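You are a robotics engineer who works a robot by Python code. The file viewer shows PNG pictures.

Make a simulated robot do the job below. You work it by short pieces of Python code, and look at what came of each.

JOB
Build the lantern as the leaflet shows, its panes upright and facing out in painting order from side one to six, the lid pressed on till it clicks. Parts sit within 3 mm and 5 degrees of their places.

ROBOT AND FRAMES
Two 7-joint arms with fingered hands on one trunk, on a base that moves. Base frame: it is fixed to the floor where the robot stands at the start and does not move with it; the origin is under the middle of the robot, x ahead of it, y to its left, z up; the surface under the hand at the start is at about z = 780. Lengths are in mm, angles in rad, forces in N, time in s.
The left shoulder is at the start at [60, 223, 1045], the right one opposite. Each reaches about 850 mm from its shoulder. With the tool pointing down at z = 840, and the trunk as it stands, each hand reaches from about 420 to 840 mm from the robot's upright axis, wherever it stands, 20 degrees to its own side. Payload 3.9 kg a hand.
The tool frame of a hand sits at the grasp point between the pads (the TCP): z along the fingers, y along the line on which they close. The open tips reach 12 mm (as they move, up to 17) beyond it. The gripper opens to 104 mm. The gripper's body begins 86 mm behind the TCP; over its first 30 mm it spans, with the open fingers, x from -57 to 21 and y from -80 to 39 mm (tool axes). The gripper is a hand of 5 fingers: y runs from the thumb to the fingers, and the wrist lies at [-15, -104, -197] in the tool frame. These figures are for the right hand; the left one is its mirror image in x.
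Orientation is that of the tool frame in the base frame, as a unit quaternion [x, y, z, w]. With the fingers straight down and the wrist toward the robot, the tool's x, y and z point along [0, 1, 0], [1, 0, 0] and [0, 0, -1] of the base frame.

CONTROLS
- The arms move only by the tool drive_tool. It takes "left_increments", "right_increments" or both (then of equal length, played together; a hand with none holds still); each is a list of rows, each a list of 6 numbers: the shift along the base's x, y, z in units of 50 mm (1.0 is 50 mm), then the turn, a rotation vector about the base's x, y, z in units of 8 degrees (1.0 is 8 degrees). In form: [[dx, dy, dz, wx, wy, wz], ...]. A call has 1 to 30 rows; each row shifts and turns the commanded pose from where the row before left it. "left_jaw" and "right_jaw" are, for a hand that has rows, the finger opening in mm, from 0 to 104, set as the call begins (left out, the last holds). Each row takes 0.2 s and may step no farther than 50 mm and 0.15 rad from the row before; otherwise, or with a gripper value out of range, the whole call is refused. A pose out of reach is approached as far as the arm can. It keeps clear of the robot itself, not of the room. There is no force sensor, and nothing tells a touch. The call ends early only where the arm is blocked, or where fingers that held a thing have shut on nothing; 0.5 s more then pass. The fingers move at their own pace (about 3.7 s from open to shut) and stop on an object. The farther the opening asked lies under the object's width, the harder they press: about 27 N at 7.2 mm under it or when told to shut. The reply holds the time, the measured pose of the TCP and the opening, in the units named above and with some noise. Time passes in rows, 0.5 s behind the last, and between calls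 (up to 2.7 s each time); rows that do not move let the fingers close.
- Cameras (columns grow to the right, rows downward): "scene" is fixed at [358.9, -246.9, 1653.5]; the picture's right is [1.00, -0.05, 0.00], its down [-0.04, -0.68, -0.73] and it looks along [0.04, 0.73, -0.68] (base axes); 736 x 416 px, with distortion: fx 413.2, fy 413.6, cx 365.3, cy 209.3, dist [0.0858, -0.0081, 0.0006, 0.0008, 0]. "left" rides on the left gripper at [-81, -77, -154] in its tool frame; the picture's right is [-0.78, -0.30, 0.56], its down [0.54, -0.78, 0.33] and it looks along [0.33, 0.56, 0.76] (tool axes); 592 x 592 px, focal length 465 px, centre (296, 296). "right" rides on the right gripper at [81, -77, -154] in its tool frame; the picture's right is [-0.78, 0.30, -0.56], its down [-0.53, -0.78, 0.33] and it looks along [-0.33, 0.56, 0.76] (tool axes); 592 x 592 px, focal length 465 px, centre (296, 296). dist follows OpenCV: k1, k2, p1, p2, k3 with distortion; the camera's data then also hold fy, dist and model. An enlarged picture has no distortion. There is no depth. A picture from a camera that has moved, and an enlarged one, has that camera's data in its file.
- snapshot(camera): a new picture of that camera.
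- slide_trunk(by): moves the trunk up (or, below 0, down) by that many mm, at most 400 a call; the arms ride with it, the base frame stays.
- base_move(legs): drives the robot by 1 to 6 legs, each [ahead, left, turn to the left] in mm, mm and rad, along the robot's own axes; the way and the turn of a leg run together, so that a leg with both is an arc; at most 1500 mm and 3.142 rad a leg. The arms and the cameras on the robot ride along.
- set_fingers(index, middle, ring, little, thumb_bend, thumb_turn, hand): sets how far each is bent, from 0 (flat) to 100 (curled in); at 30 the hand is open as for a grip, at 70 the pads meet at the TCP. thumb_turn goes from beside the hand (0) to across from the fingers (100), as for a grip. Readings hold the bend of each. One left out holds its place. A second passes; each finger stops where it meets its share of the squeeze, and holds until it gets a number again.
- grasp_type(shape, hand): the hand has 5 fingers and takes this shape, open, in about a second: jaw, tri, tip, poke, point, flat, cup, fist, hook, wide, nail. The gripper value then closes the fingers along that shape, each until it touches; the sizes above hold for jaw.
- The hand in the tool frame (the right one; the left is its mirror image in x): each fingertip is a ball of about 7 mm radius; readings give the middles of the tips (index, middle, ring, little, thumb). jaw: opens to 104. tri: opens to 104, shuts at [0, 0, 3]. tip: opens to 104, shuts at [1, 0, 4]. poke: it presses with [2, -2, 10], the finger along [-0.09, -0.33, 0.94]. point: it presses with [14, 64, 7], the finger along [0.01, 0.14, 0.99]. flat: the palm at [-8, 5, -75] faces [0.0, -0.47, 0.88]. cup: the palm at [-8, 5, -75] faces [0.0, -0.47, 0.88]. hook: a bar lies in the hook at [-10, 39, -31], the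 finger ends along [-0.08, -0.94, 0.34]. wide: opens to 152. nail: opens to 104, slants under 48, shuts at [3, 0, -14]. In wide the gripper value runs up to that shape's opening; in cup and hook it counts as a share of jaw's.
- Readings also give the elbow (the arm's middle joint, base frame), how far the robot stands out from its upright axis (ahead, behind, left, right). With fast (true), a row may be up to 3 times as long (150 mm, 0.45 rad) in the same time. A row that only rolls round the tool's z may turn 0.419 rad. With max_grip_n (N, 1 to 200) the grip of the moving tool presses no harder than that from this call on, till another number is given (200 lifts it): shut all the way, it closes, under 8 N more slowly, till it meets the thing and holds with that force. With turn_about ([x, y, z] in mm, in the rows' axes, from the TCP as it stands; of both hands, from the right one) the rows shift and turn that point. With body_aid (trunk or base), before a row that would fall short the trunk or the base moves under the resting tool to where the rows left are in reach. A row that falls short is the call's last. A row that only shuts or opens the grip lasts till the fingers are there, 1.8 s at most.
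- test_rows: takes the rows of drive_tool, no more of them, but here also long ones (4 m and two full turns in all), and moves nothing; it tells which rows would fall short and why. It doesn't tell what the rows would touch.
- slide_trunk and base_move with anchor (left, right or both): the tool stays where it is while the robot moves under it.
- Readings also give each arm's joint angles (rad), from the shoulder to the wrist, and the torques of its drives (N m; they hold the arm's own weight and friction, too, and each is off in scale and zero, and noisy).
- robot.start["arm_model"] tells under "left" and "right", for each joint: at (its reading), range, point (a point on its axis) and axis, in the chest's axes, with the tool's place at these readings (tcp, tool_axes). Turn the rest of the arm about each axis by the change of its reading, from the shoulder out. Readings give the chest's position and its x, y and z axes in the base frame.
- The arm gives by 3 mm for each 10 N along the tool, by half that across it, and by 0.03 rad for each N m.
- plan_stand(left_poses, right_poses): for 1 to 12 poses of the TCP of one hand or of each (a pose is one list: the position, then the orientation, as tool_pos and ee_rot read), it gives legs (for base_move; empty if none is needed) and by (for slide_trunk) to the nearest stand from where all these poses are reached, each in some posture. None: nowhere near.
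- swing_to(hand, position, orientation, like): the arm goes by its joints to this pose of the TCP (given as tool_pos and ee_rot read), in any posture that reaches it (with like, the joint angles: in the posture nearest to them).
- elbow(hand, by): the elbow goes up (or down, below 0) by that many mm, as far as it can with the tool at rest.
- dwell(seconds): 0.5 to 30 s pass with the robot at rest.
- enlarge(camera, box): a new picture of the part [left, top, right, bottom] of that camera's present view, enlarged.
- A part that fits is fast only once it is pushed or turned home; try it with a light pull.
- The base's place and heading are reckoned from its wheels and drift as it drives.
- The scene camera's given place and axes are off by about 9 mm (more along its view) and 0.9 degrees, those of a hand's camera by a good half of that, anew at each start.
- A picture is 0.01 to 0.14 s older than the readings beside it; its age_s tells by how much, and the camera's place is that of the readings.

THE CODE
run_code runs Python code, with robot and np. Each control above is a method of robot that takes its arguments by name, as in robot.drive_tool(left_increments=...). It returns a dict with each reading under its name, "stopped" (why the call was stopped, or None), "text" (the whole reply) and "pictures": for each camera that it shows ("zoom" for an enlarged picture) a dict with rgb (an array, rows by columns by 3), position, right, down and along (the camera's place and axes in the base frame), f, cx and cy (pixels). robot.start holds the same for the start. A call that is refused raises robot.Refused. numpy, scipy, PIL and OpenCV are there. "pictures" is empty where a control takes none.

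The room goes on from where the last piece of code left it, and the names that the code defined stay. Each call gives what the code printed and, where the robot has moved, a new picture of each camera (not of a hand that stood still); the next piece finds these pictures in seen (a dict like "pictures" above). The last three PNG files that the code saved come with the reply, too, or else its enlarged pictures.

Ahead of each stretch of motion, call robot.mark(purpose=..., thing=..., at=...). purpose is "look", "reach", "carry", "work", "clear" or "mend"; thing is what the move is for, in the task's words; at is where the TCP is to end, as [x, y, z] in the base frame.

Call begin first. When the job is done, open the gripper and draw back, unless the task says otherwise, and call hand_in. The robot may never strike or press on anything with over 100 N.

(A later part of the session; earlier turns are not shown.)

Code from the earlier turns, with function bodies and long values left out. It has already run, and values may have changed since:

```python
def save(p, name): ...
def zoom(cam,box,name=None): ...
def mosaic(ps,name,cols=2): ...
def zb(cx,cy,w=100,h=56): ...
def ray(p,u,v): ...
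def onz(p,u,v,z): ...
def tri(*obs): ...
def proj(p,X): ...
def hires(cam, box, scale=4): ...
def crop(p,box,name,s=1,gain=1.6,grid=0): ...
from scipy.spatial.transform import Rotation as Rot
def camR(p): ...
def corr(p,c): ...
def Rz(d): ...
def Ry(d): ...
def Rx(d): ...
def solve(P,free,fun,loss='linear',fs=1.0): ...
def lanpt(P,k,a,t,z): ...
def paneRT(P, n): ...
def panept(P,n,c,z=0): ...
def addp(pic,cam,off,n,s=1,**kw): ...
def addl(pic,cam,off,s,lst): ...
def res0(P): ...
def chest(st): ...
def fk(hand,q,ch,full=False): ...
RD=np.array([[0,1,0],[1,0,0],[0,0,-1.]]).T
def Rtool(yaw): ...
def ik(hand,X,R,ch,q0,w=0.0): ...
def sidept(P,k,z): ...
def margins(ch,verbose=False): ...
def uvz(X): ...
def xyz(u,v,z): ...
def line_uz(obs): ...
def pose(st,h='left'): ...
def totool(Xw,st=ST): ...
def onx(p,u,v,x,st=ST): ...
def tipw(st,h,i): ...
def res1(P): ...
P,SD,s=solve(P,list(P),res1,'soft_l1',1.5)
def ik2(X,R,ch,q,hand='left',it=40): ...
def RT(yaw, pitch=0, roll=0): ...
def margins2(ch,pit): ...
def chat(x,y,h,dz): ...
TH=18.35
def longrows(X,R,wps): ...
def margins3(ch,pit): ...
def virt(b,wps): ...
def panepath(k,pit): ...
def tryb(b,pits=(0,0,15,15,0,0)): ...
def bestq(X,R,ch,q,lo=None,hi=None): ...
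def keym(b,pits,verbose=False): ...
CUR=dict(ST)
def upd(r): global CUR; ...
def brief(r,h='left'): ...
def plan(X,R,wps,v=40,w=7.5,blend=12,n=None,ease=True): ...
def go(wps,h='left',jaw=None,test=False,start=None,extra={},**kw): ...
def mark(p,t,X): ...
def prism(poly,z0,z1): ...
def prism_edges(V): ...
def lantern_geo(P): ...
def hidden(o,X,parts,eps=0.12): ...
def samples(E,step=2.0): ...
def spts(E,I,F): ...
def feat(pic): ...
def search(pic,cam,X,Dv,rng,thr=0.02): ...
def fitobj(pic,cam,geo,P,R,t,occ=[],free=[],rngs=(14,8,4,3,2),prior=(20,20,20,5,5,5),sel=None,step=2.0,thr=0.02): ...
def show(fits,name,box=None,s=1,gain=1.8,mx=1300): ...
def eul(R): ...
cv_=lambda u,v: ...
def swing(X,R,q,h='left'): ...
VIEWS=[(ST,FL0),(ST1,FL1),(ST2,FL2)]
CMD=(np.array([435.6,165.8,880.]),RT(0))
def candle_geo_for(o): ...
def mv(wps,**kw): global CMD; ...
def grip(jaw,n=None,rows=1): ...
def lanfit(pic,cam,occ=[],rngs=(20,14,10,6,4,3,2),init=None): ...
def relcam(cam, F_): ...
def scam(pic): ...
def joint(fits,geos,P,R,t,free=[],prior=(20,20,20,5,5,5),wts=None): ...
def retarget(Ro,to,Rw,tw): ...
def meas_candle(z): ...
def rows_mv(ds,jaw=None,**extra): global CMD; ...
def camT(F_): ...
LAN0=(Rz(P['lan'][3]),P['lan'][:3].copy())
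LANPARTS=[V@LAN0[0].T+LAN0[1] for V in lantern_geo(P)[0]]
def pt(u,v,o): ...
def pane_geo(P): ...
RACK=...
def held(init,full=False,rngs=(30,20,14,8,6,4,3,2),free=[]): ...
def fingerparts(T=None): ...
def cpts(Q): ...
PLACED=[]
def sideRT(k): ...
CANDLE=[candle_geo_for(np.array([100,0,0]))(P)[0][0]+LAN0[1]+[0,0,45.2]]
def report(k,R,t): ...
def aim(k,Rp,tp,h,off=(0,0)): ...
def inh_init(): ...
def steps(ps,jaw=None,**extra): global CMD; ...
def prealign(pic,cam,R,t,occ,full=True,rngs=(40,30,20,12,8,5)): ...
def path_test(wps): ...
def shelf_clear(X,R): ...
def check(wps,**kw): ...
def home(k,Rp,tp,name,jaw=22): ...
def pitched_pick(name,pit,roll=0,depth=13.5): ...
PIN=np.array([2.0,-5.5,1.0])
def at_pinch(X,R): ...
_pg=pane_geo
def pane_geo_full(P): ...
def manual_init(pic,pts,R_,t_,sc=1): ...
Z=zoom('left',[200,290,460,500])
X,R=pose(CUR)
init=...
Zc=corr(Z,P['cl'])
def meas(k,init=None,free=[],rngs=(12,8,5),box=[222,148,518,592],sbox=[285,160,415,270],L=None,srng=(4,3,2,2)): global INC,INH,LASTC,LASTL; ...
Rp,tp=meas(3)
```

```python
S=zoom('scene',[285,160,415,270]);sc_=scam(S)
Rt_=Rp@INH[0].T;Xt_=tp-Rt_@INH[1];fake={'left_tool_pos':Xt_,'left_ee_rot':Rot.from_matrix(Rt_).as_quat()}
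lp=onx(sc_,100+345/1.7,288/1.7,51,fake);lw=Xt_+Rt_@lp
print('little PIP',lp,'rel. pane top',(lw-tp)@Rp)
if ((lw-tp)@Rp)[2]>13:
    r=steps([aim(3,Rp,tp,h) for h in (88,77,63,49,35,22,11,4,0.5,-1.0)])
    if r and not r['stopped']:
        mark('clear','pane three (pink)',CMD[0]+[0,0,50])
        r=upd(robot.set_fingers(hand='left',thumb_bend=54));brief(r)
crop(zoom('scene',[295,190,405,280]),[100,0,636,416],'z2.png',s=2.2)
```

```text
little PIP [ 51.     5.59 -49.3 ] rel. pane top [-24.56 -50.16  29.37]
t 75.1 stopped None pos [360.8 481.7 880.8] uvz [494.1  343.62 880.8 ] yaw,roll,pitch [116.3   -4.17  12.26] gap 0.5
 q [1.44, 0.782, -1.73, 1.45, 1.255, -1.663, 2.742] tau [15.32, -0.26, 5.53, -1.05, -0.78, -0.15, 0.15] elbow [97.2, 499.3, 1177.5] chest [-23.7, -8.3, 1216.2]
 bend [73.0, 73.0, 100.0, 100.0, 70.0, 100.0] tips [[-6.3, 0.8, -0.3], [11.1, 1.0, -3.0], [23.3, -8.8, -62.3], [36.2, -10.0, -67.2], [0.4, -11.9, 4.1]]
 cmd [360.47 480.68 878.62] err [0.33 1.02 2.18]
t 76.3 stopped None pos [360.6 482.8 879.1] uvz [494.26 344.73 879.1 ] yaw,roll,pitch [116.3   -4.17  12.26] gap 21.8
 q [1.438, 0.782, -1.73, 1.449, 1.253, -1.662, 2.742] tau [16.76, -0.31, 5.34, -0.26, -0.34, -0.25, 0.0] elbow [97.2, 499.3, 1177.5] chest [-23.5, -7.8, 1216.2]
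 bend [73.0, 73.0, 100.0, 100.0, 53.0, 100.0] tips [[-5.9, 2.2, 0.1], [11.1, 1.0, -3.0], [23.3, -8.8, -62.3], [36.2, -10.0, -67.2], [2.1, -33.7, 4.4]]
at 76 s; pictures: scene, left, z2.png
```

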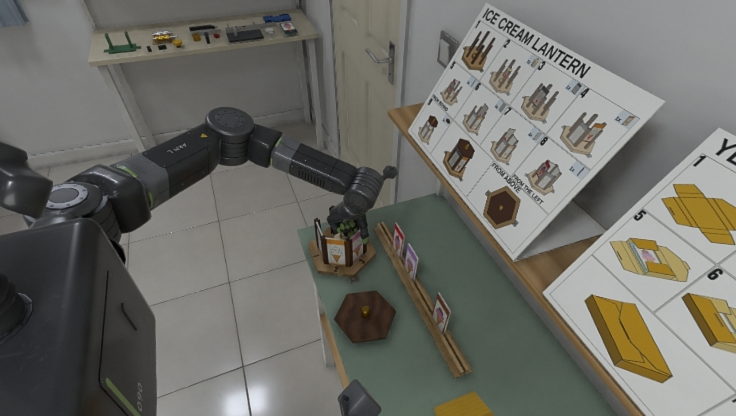

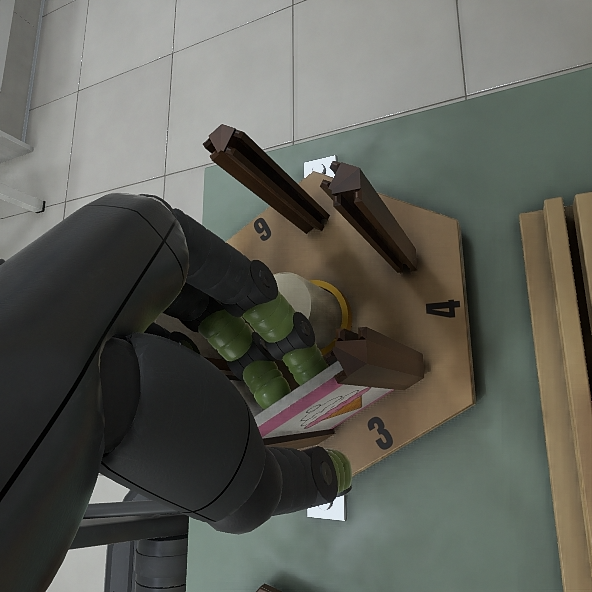

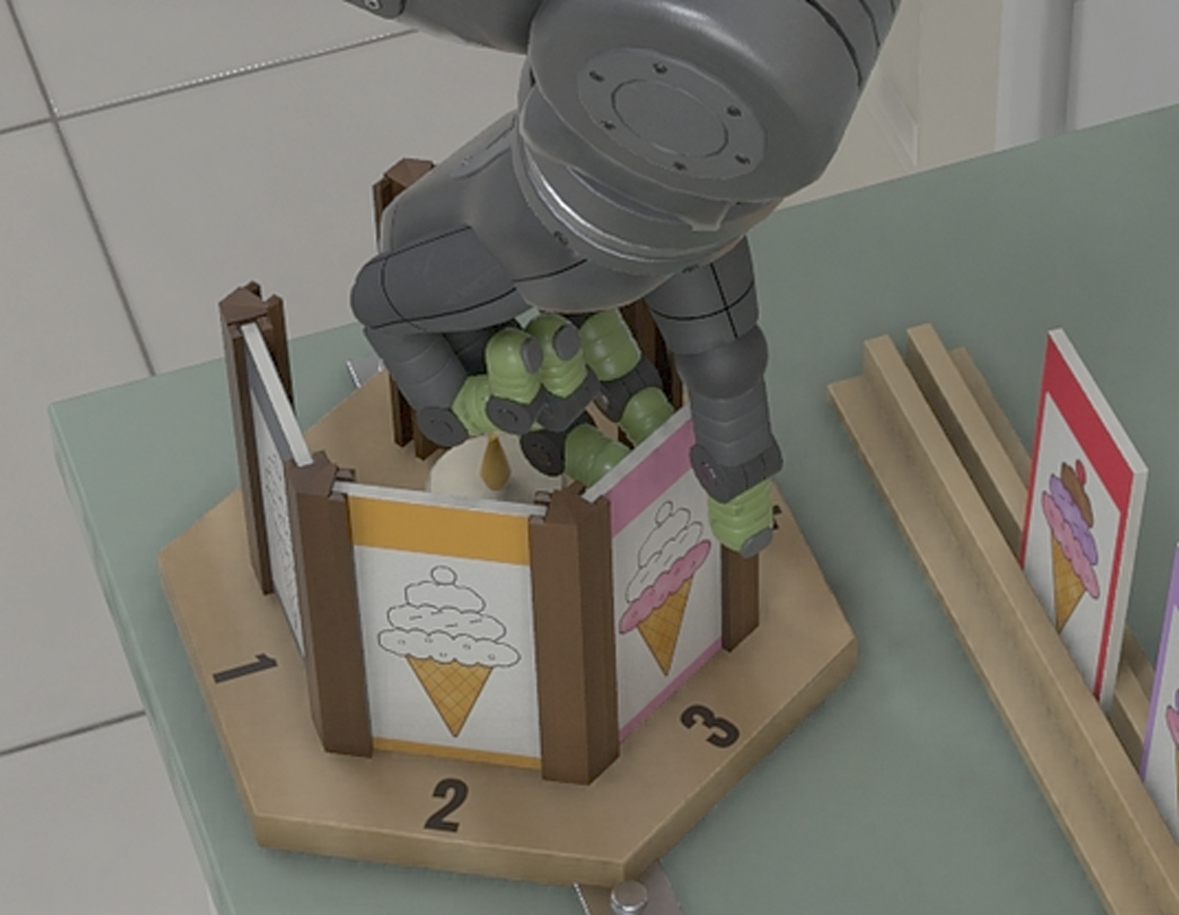

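```python
Rs,ts=sideRT(3);PLACED.append(pane_geo(P)[0][0]@Rs.T+ts+[0,0,P['Hp']])
def pitched_pick(name,pit,roll=0,depth=13.0,u=609.5):
    f=np.array([2.0,-1.2,-2.6]);R=RT(0,pit,roll);v=uvz(RACK[name][1])[1]
    return xyz(u,v,885.5-depth)-R@f,R
def leave(k): 
    n=sideRT(k)[0][:,0];return [(CMD[0]-6.5*n+[0,0,1.5],CMD[1]),(CMD[0]-8*n+[0,0,48],CMD[1])]
for rl in (-3,-6,-9):
    g=pitched_pick('purple',14,rl)
    w1=leave(3)+[(xyz(545,275,930),RT(55,14,rl)),(g[0]+[0,0,40],g[1]),g]
    w2=[(g[0]+xyz(-2,0,34),g[1]),at_pinch(xyz(520,235,985),RT(-30,13,rl-2)),at_pinch(xyz(475,290,1008),RT(-100,13,rl-4)),at_pinch(xyz(485,350,1008),RT(-150,13,rl-4)),at_pinch(sidept(P,4,1000),RT(-183,13,rl-4))]
    w3=[at_pinch(sidept(P,4,z),RT(-183,13,rl-4)) for z in (940,880)]
    print(rl);path_test(w1+w2+w3);check(w1);check(w1+w2);check(w1+w2+w3,v=10)
```

```text
-3
every row is in reach
20 rows; shelf clearance (31, 1)
45 rows; shelf clearance (31, 6)
77 rows; shelf clearance (22, 0)
-6
every row is in reach
20 rows; shelf clearance (32, 1)
45 rows; shelf clearance (35, 1)
77 rows; shelf clearance (23, 0)
-9
every row is in reach
20 rows; shelf clearance (33, 1)
45 rows; shelf clearance (36, 1)
77 rows; shelf clearance (24, 0)
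at 76 s; pictures: scene
```

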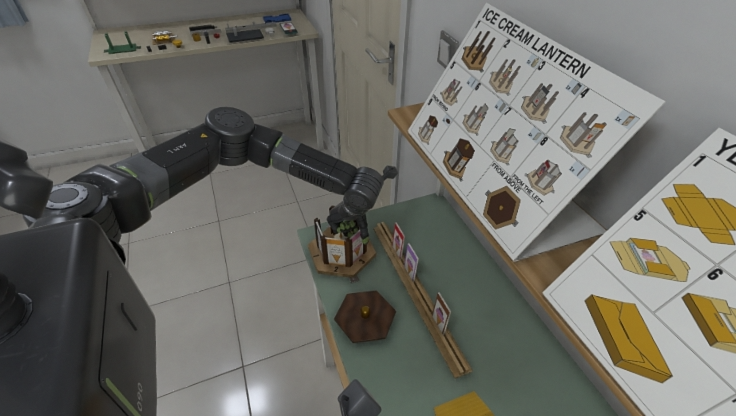

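```python
rl=-7
g=pitched_pick('purple',14,rl)
lv=leave(3)
ps=[lv[0]]+plan(*lv[0],[lv[1],(xyz(545,275,932),RT(55,14,rl)),(g[0]+[0,0,38],g[1])],v=34,blend=6)
print(len(ps),min(shelf_clear(*p) for p in ps))
mark('reach','pane four (purple)',g[0])
r=steps(ps)
def check_placed(ks):
    S=zoom('scene',[290,200,400,280]);c=scam(S);fs=[]
    for k in ks:
        Rs,ts=sideRT(k)
        F_=fitobj(S,c,pane_geo,P,Rs,ts+[0,0,P['Hp']],occ=LANPARTS+[p for i,p in enumerate(PLACED) if i!=k-1]+CANDLE,rngs=(3,2,2),step=1,prior=(.05,.05,5,.02,.02,.02));fs.append(F_)
        print(k,(F_['t']-ts-[0,0,P['Hp']])@Rs,F_['N'],round(F_['rms'],2))
    show(fs,'z2.png',box=[130,0,606,416],s=2.4)
check_placed([1,2,3])
```

```text
20 (30, 1)
t 80.8 stopped None pos [504.  413.1 907.7] uvz [608.42 233.42 907.7 ] yaw,roll,pitch [-0.03 -6.87 13.8 ] gap 16.4
 q [1.457, 0.625, -1.649, 1.14, 1.426, -0.979, 0.579] tau [18.33, -0.88, 5.86, -1.11, -0.23, 0.47, 0.03] elbow [141.7, 471.2, 1182.5] chest [-23.3, -8.1, 1216.1]
 bend [73.0, 73.0, 100.0, 100.0, 58.0, 100.0] tips [[-5.7, 0.7, 0.3], [11.1, 1.0, -3.0], [23.3, -8.8, -62.3], [36.2, -10.0, -67.2], [1.9, -28.8, 3.2]]
 cmd [505.95 412.32 907.95] err [-1.95  0.78 -0.25]
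1 [ 0.37 -0.12  2.05] (277, 278) 0.43
2 [ 0.   -0.   -0.17] (235, 236) 0.21
3 [ 0.    0.   -0.34] (224, 226) 0.21
at 81 s; pictures: scene, left, z2.png
```

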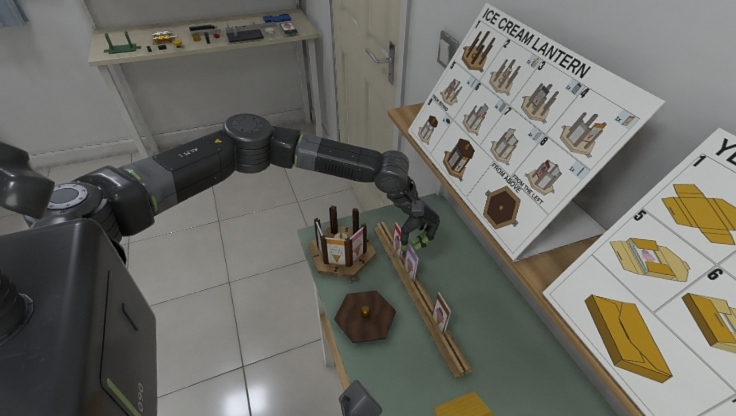

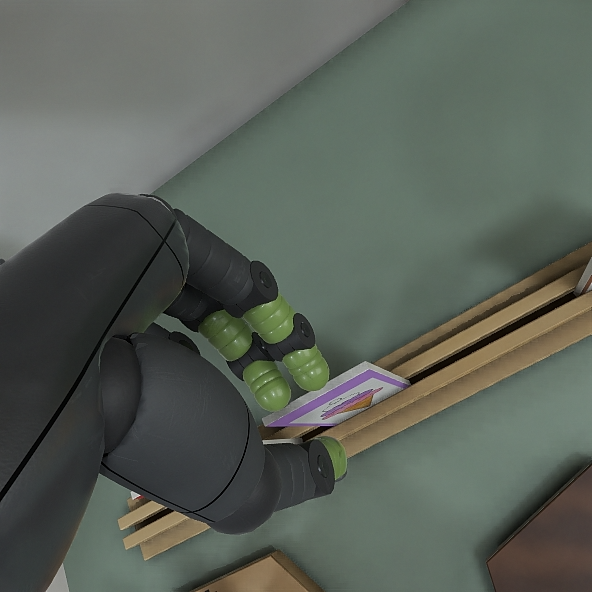

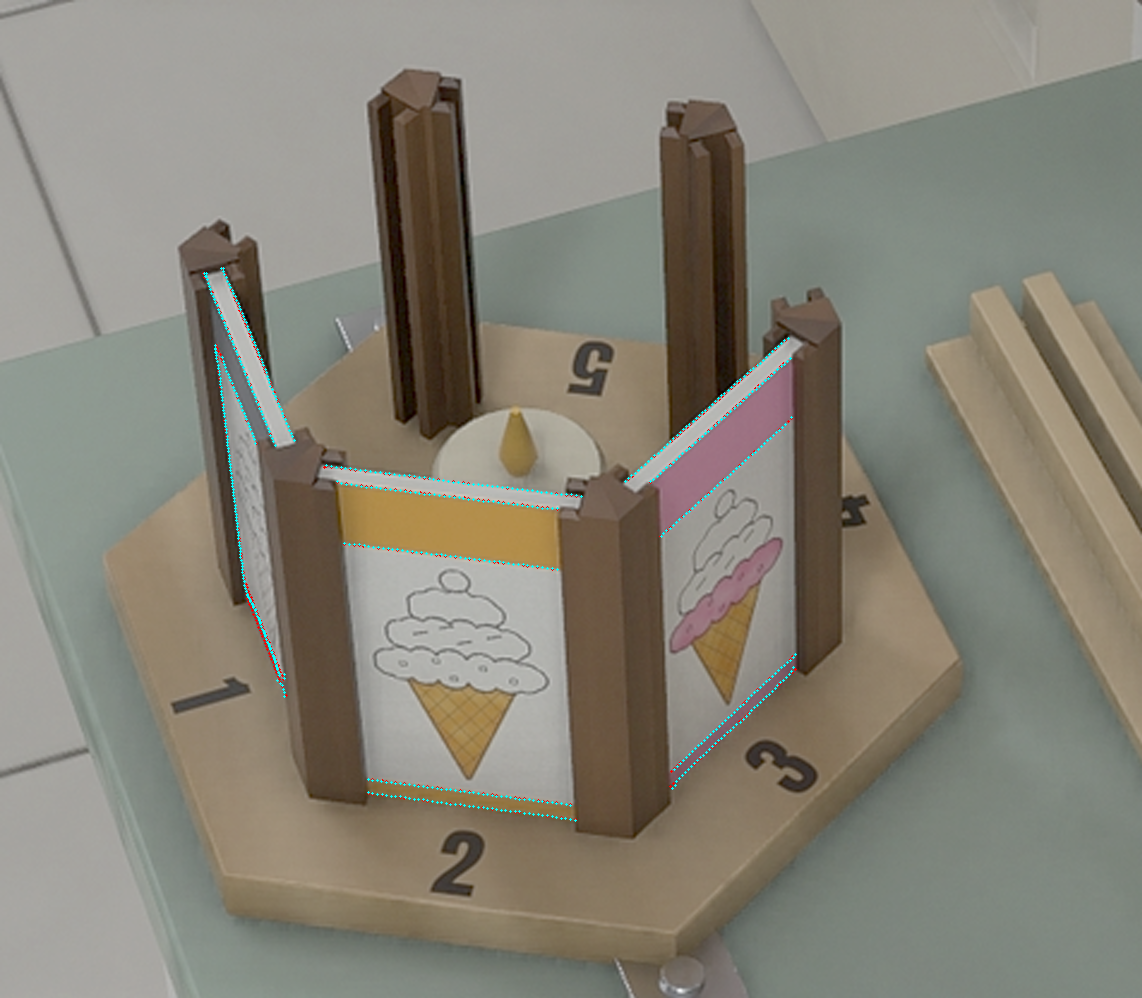

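```python
def pick_back_leaner(g):
    r=upd(robot.set_fingers(hand='left',index=74,middle=74));brief(r)
    U=xyz(1,0,0);Zu=np.array([0,0,1.])
    r=steps([(g[0]+a*U+b*Zu,g[1]) for a,b in ((6,33),(10.5,24),(10.5,13),(8.5,4),(4,0.5),(0,0))])
    if r and not r['stopped']:
        r=upd(robot.set_fingers(hand='left',thumb_bend=70));brief(r)
    return r
print(shelf_clear(g[0]+xyz(10.5,0,24),g[1]))
r=pick_back_leaner(g)
crop(zoom('left',[200,290,460,500]),[0,0,592,592],'z1.png',s=2)
```

```text
(27, 0)
t 82.4 stopped None pos [505.2 412.6 907.7] uvz [609.41 232.57 907.7 ] yaw,roll,pitch [ 0.15 -7.01 13.83] gap 13.2
 q [1.471, 0.625, -1.682, 1.136, 1.447, -0.962, 0.579] tau [18.81, -0.79, 5.32, -0.99, -0.05, 0.47, 0.03] elbow [143.4, 470.8, 1181.5] chest [-22.2, -7.9, 1216.8]
 bend [74.0, 74.0, 100.0, 100.0, 58.0, 100.0] tips [[-5.5, -2.4, -2.3], [9.7, -1.3, -3.8], [23.3, -8.8, -62.3], [36.2, -10.0, -67.2], [1.9, -28.8, 3.2]]
t 84.0 stopped None pos [504.  413.9 870.2] uvz [608.68 234.18 870.2 ] yaw,roll,pitch [-0.02 -6.96 13.73] gap 13.2
 q [1.4, 0.599, -1.677, 1.086, 1.422, -0.902, 0.564] tau [18.92, 0.53, 5.45, -0.55, -0.22, 0.32, 0.07] elbow [149.4, 465.0, 1161.0] chest [-22.2, -7.9, 1216.7]
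 bend [74.0, 74.0, 100.0, 100.0, 58.0, 100.0] tips [[-5.5, -2.4, -2.3], [9.7, -1.3, -3.8], [23.3, -8.8, -62.3], [36.2, -10.0, -67.2], [1.9, -28.8, 3.2]]
 cmd [505.95 412.32 869.95] err [-1.95  1.58  0.25]
t 85.3 stopped None pos [504.  413.4 871.5] uvz [608.52 233.71 871.5 ] yaw,roll,pitch [-0.01 -7.03 13.83] gap 0.5
 q [1.401, 0.599, -1.676, 1.084, 1.424, -0.904, 0.564] tau [17.85, 0.18, 5.22, -0.32, -0.12, 0.37, 0.01] elbow [149.4, 465.0, 1161.0] chest [-22.4, -8.0, 1216.7]
 bend [73.0, 73.0, 100.0, 100.0, 70.0, 100.0] tips [[-6.6, -0.3, -1.2], [10.4, 0.8, -3.4], [23.3, -8.8, -62.3], [36.2, -10.0, -67.2], [-0.3, -13.2, 3.7]]
at 85 s; pictures: scene, left, z1.png
```

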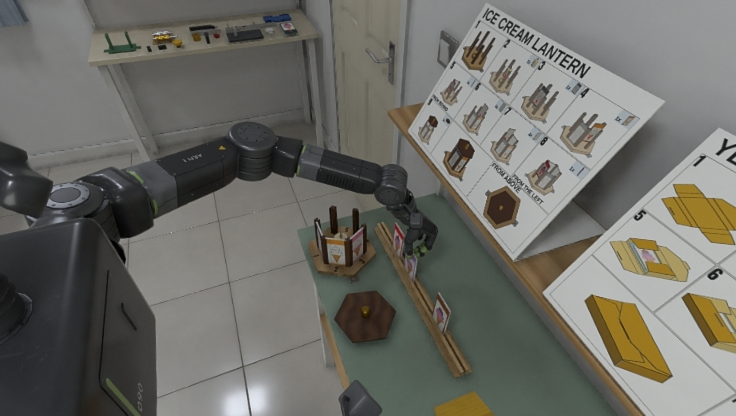

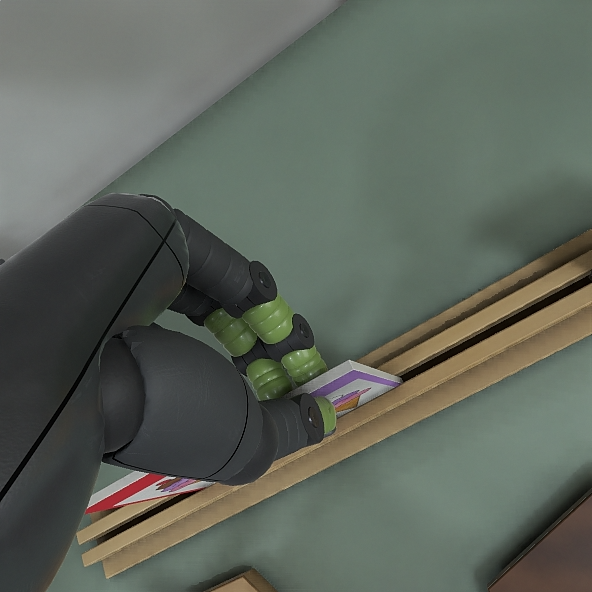

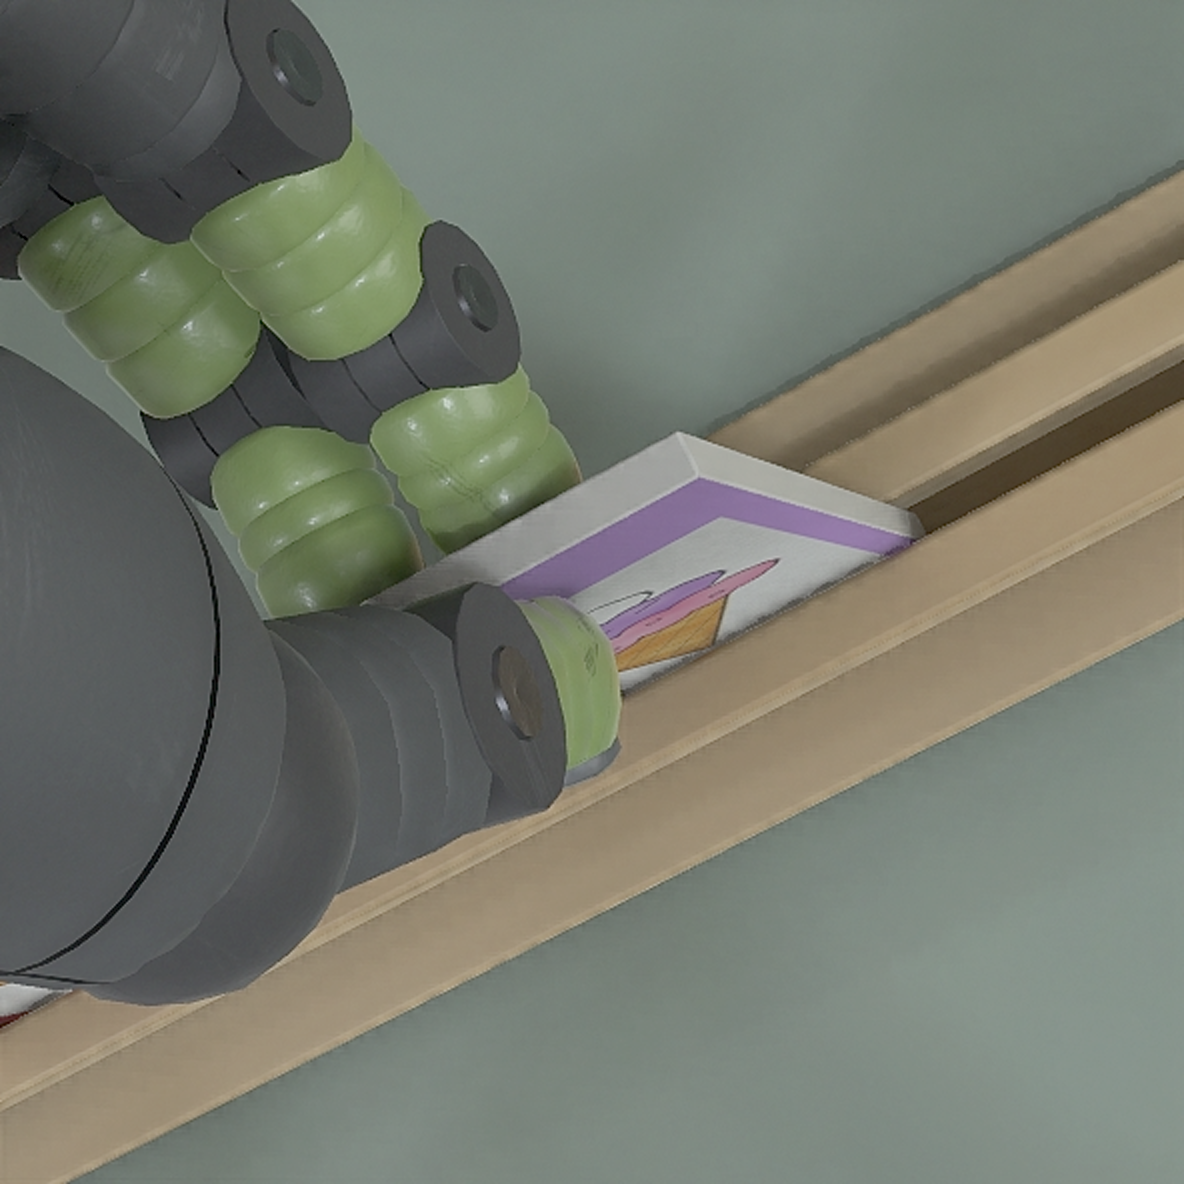

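```python
w=[(CMD[0]+xyz(-1,0,34),CMD[1]),at_pinch(xyz(520,232,988),RT(-30,14,-8)),at_pinch(xyz(478,290,1008),RT(-100,14,-9)),at_pinch(xyz(488,350,1008),RT(-150,14,-9)),at_pinch(sidept(P,4,1000),RT(-183,14,-9))]
if check(w,v=34,w=7.8,blend=7)>12:
    mark('carry','pane four (purple)',sidept(P,4,880))
    r=mv(w,v=34,w=7.8,blend=7)
Z=zoom('left',[200,290,460,500]);crop(Z,[0,0,592,592],'z1.png',s=2);crop(zoom('scene',[295,100,425,265]),[100,0,636,416],'z2.png',s=2.2)
```

```text
26 rows; shelf clearance (35, 1)
t 91.1 stopped None pos [ 367.8  529.8 1001.8] uvz [ 515.89  387.07 1001.8 ] yaw,roll,pitch [176.95  -9.1   13.8 ] gap 0.2
 q [1.672, 0.681, -1.758, 1.044, 1.667, -1.923, -2.822] tau [18.23, -1.42, 4.5, -1.19, -0.12, -0.52, 0.03] elbow [130.6, 478.3, 1237.0] chest [-22.6, -8.1, 1216.3]
 bend [73.0, 74.0, 100.0, 100.0, 70.0, 100.0] tips [[-5.2, 1.4, -0.3], [10.4, 0.8, -3.4], [23.3, -8.8, -62.3], [36.2, -10.0, -67.2], [-0.2, -11.5, 4.3]]
at 91 s; pictures: scene, left, z1.png, z2.png
```

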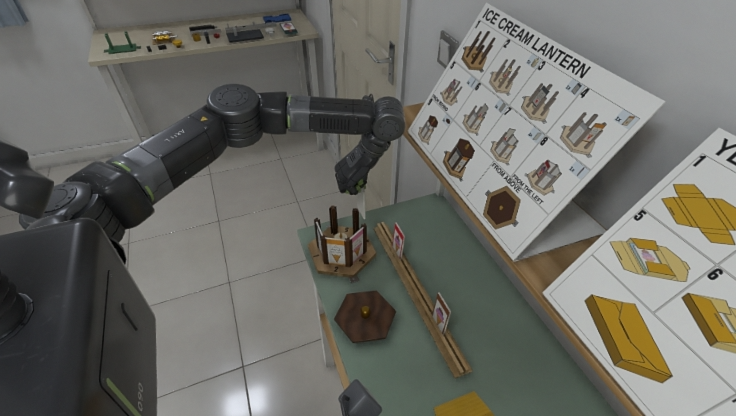

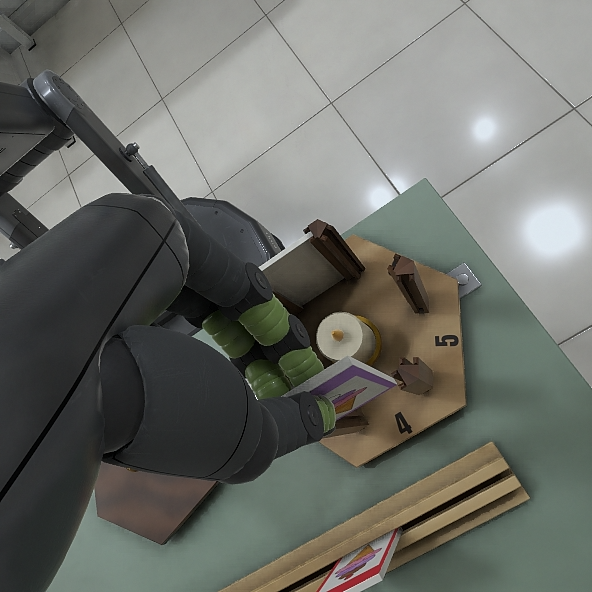

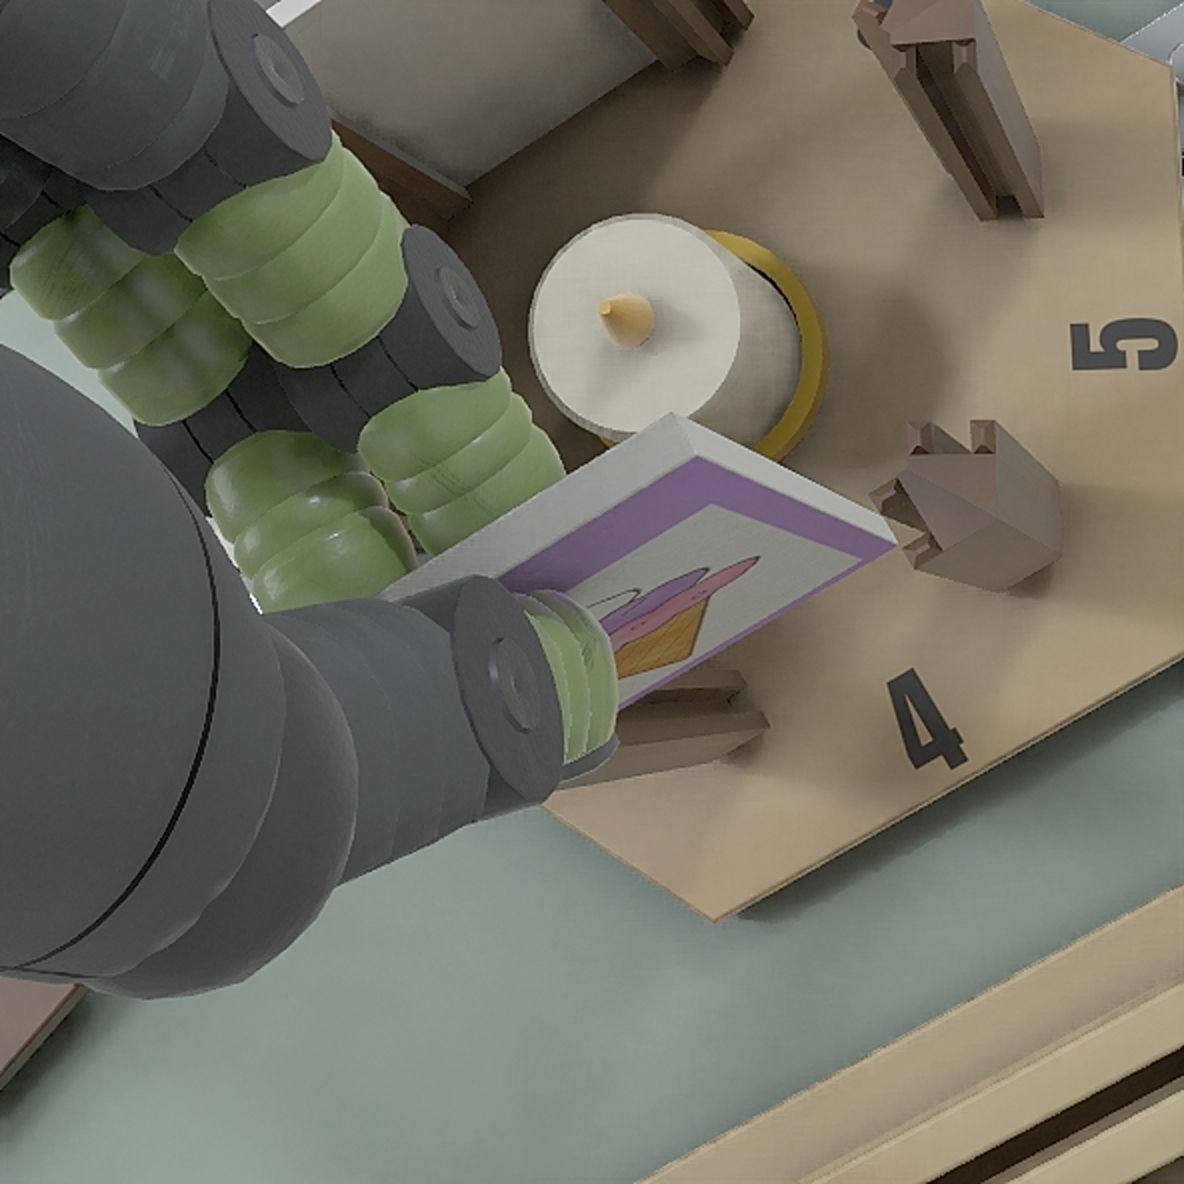

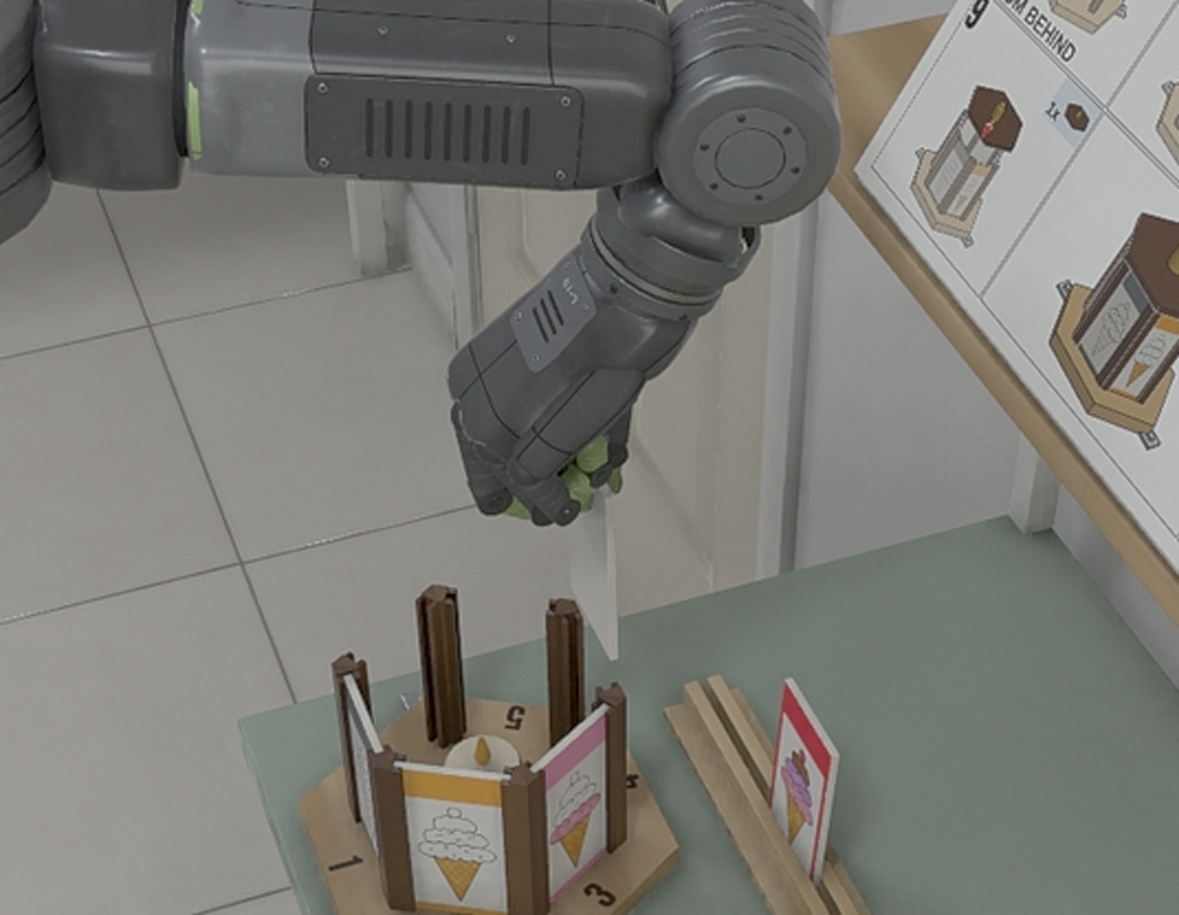

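```python
X,R=pose(CUR)
init=manual_init(Z,[(699,455),(900,544),None,(712,504),(864,559),None,(672,412),(884,517)],sideRT(4)[0],X+R@PIN+[0,0,13],2)
Rp,tp=meas(4,init,rngs=None,sbox=[305,170,415,260])
print([shelf_clear(*aim(4,Rp,tp,h)) for h in (106,80,60,40,20,0)],Rot.from_matrix(Rz(-TH)@aim(4,Rp,tp,0)[1]@RD.T).as_euler('ZXY',degrees=True))
path_test([aim(4,Rp,tp,h) for h in (106,50,0)])
Rs,ts=sideRT(1)
F_=fitobj(LASTL,LASTC,pane_geo,P,Rs,ts+[0,0,P['Hp']],occ=LANPARTS+fingerparts(),rngs=(5,3,2),step=1,prior=(.5,.05,5,.3,.3,.02),thr=0.01);print('pane 1',(F_['t']-ts-[0,0,P['Hp']])@Rs,F_['N'],F_['rms'])
```

```text
[-0.5   1.81 -0.07  0.14 -0.94 -0.31] [-0.49  0.62  0.07  0.64  0.39 -0.46  0.65  0.03  0.18 -0.29 -0.8  -0.54]
lantern [317.58 511.32 793.91] [-159.86   -3.07   -0.49] (558, 1604) 0.73
hand (520, 530) 0.33
 side 4 foot(out,right,up) [ -2.09  -0.14 124.11] corners [array([ -2.99,  -0.12, 124.4 ]), array([ -1.19,  -0.15, 123.82])] yaw,pitch,roll [-1.87 -4.01 -0.62]
joint (520, 529) (59, 282) {} 0.5
 side 4 foot(out,right,up) [ -2.04  -0.06 124.82] corners [array([ -2.94,  -0.04, 125.12]), array([ -1.15,  -0.08, 124.51])] yaw,pitch,roll [-1.86 -3.97 -0.64]
 in tool [ -1.89  -8.59 -11.43] [ 3.14 13.37 -8.6 ] true tcp - cmd [-7.72 -3.04  4.29]
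[(27, 0), (16, 0), (6, 0), (3, 0), (3, 0), (5, 0)] [178.23  -9.54   9.96]
every row is in reach
pane 1 [ 0.39 -0.13  1.21] (73, 116) 0.680102340904373
at 91 s; pictures: scene, z1.png, z2.png
```

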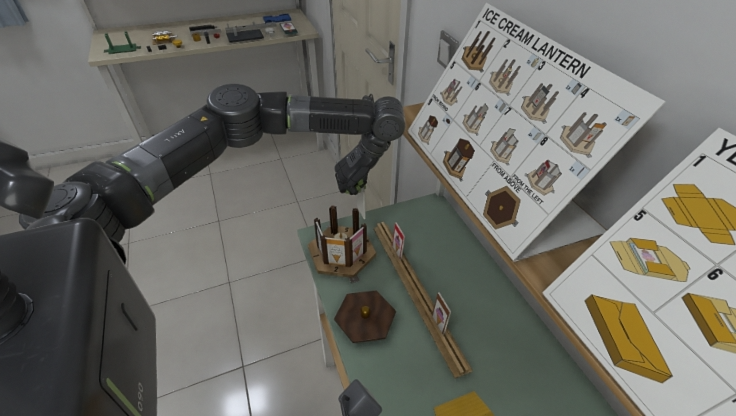

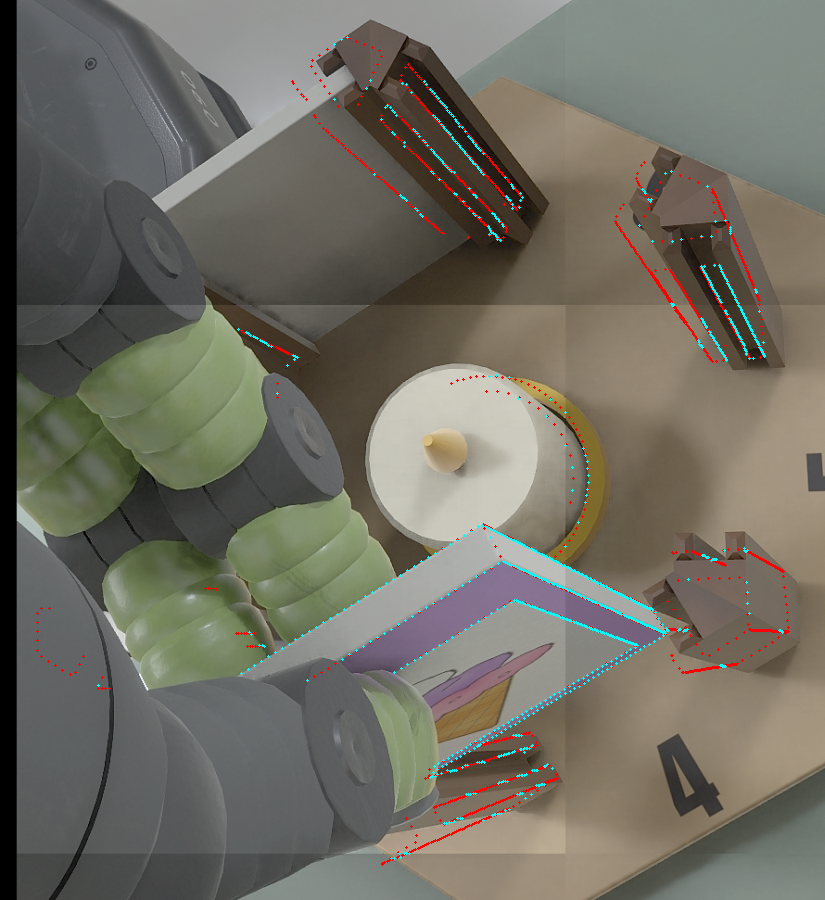

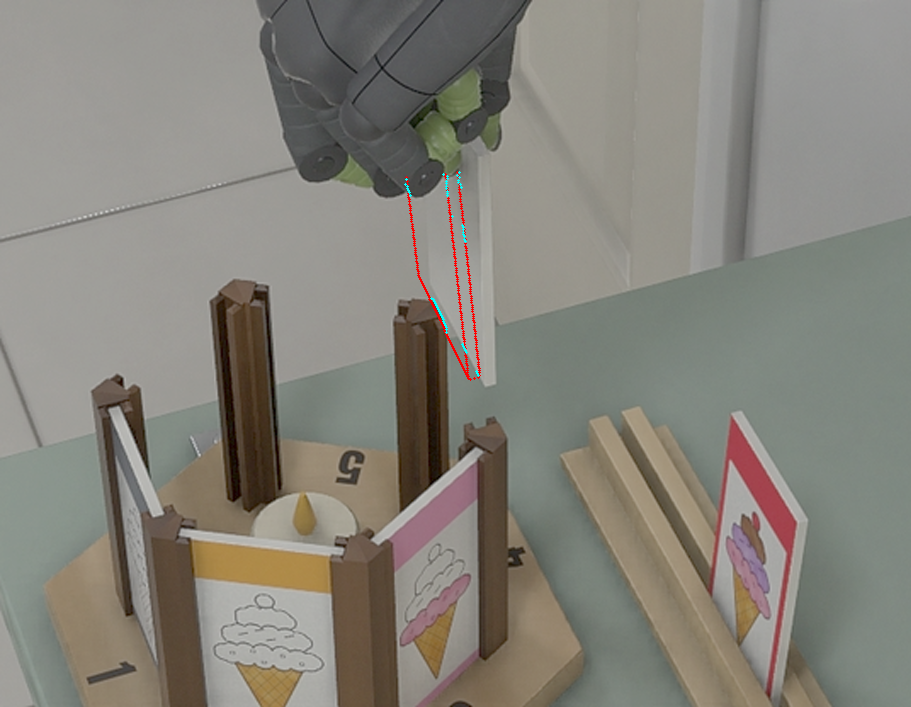

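```python
VIEWS.pop()
def lanfit(pic,cam,occ=[],rngs=None,init=None):
    yaw=Rot.from_matrix(Rz(-TH)@pose(CUR)[1]@RD.T).as_euler('ZXY',degrees=True)[0]
    t0=np.array([320.0,511.9,794.0])+Rz(yaw)@[2.3,-1.9,0];best=None
    for d in [(0,0),(2,0),(-2,0),(0,2),(0,-2),(3,3),(-3,3),(3,-3),(-3,-3)]:
        F_=fitobj(pic,cam,lantern_geo,P,LAN0[0],t0+[*d,0],occ=occ,rngs=(16,10,6),step=3,prior=(3,3,.3,.01,.01,.01))
        F_=fitobj(pic,cam,lantern_geo,P,F_['R'],F_['t'],occ=occ,rngs=(6,4,3,2),step=1.5)
        if best is None or F_['N'][0]>best['N'][0]: best=F_
        if F_['N'][0]>0.8*F_['N'][1] and F_['rms']<0.35: break
    F_=best;print('lantern',F_['t'],eul(F_['R']),F_['N'],round(F_['rms'],2));return F_
Rp,tp=meas(4,init,rngs=None,sbox=[305,170,415,260],L=LASTL)
print([shelf_clear(*aim(4,Rp,tp,h)) for h in (106,80,60,40,20,0)],Rot.from_matrix(Rz(-TH)@aim(4,Rp,tp,0)[1]@RD.T).as_euler('ZXY',degrees=True))
path_test([aim(4,Rp,tp,h) for h in (106,50,0)])
Rs,ts=sideRT(1)
F_=fitobj(LASTL,LASTC,pane_geo,P,Rs,ts+[0,0,P['Hp']],occ=LANPARTS+fingerparts(),rngs=(5,3,2),step=1,prior=(.5,.05,5,.3,.3,.02),thr=0.01);print('pane 1',(F_['t']-ts-[0,0,P['Hp']])@Rs,F_['N'],F_['rms'])
```

```text
lantern [318.61 514.57 792.58] [-161.64   -0.02   -0.13] (1516, 1607) 0.19
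hand (520, 530) 0.33
 side 4 foot(out,right,up) [  2.44  -1.79 122.39] corners [array([  2.38,  -1.79, 122.56]), array([  2.5 ,  -1.79, 122.21])] yaw,pitch,roll [-0.12 -0.95 -0.36]
joint (520, 530) (268, 290) {} 0.34
 side 4 foot(out,right,up) [  2.31  -1.86 121.41] corners [array([  2.2 ,  -1.86, 121.56]), array([  2.43,  -1.86, 121.26])] yaw,pitch,roll [-0.24 -1.01 -0.32]
 in tool [-1.35 -7.84 -9.95] [ 3.02 13.24 -8.56] true tcp - cmd [ 1.68 -2.47  3.08]
[(49, 0), (37, 0), (28, 0), (24, 0), (24, 0), (24, 0)] [177.08  -9.27  12.96]
every row is in reach
pane 1 [ 0.22 -0.07  0.11] (112, 112) 0.31735165001097126
at 91 s; pictures: scene, z1.png, z2.png
```

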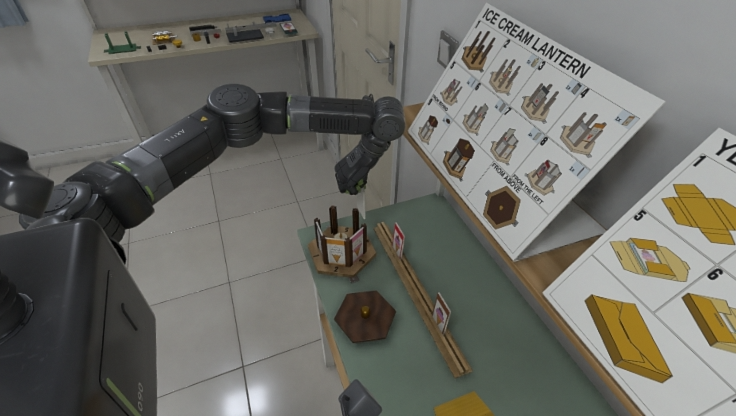

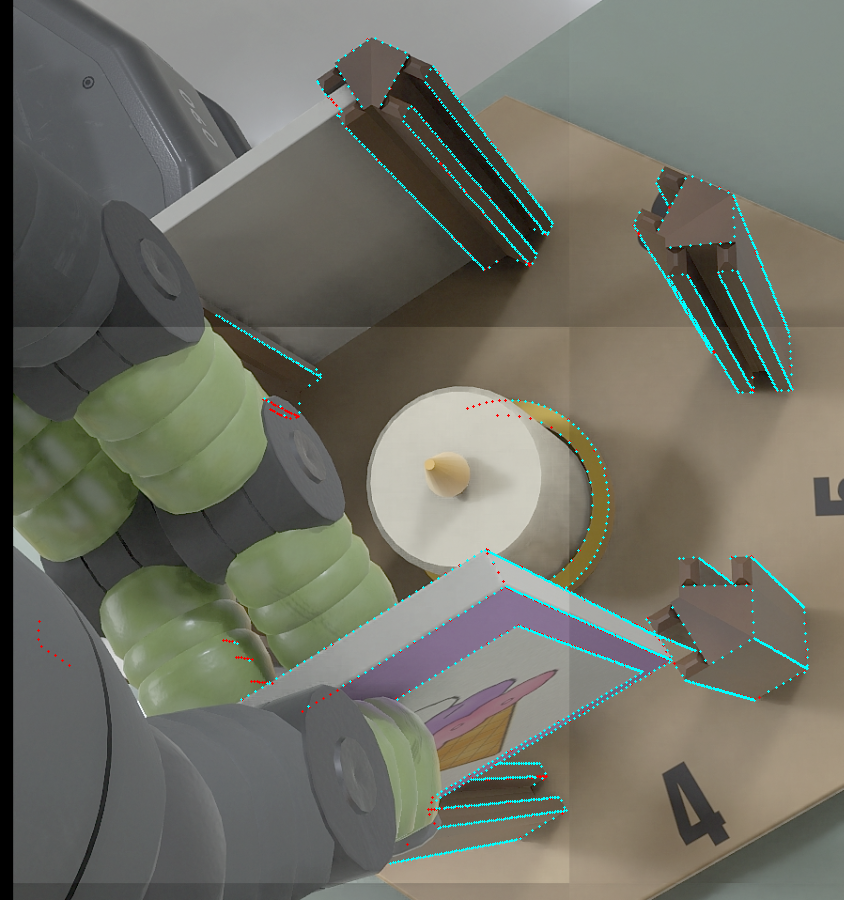

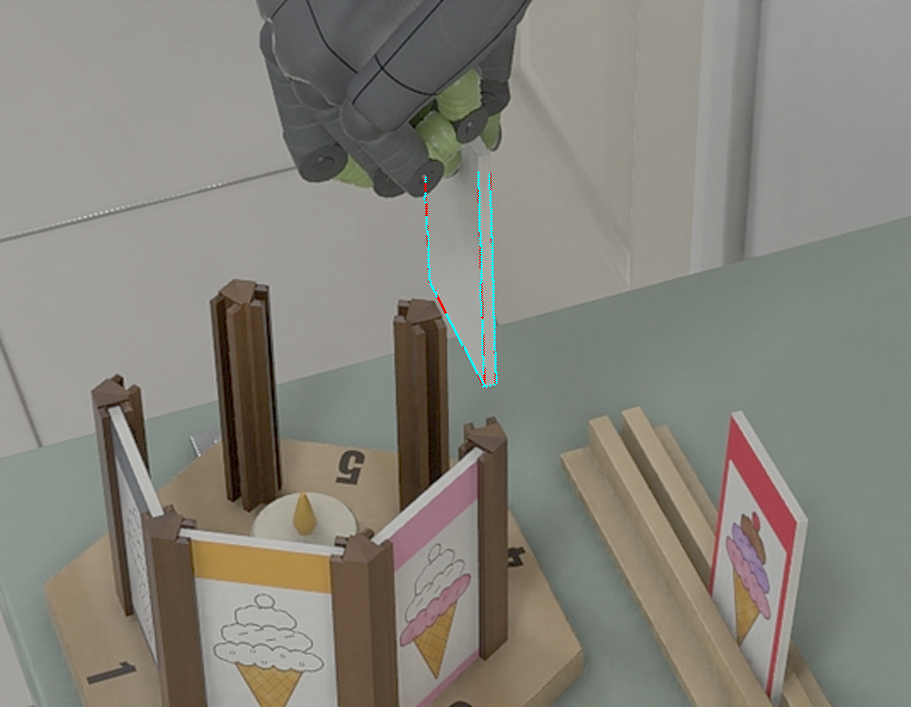

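```python
r=mv([aim(4,Rp,tp,106.5)],v=8,w=2.5)
Rp,tp=meas(4,rngs=None,sbox=[305,170,415,260])
```

```text
t 92.4 stopped None pos [367.6 531.8 986.7] uvz [516.33 389.03 986.7 ] yaw,roll,pitch [177.07  -9.29  12.93] gap 0.2
 q [1.644, 0.672, -1.759, 1.026, 1.656, -1.909, -2.831] tau [17.65, -0.71, 4.58, -1.41, -0.13, -0.55, 0.03] elbow [133.3, 482.9, 1228.1] chest [-22.6, -8.0, 1216.3]
 bend [73.0, 74.0, 100.0, 100.0, 70.0, 100.0] tips [[-5.2, 1.4, -0.3], [10.4, 0.8, -3.4], [23.3, -8.8, -62.3], [36.2, -10.0, -67.2], [-0.2, -11.5, 4.3]]
lantern [318.69 513.69 793.01] [-161.66   -0.14   -0.01] (1396, 1512) 0.2
hand (514, 525) 0.32
 side 4 foot(out,right,up) [  0.61   0.28 107.53] corners [array([  0.63,   0.29, 107.62]), array([  0.6 ,   0.28, 107.45])] yaw,pitch,roll [ 0.03 -0.03 -0.18]
joint (513, 525) (285, 292) {} 0.41
 side 4 foot(out,right,up) [  0.34   0.12 105.53] corners [array([  0.31,   0.12, 105.58]), array([  0.37,   0.12, 105.48])] yaw,pitch,roll [-0.07 -0.15 -0.1 ]
 in tool [-0.5 -7.  -9.9] [ 2.9  13.37 -8.71] true tcp - cmd [ 2.35 -1.15  2.43]
at 92 s; pictures: scene, left, z1.png, z2.png
```

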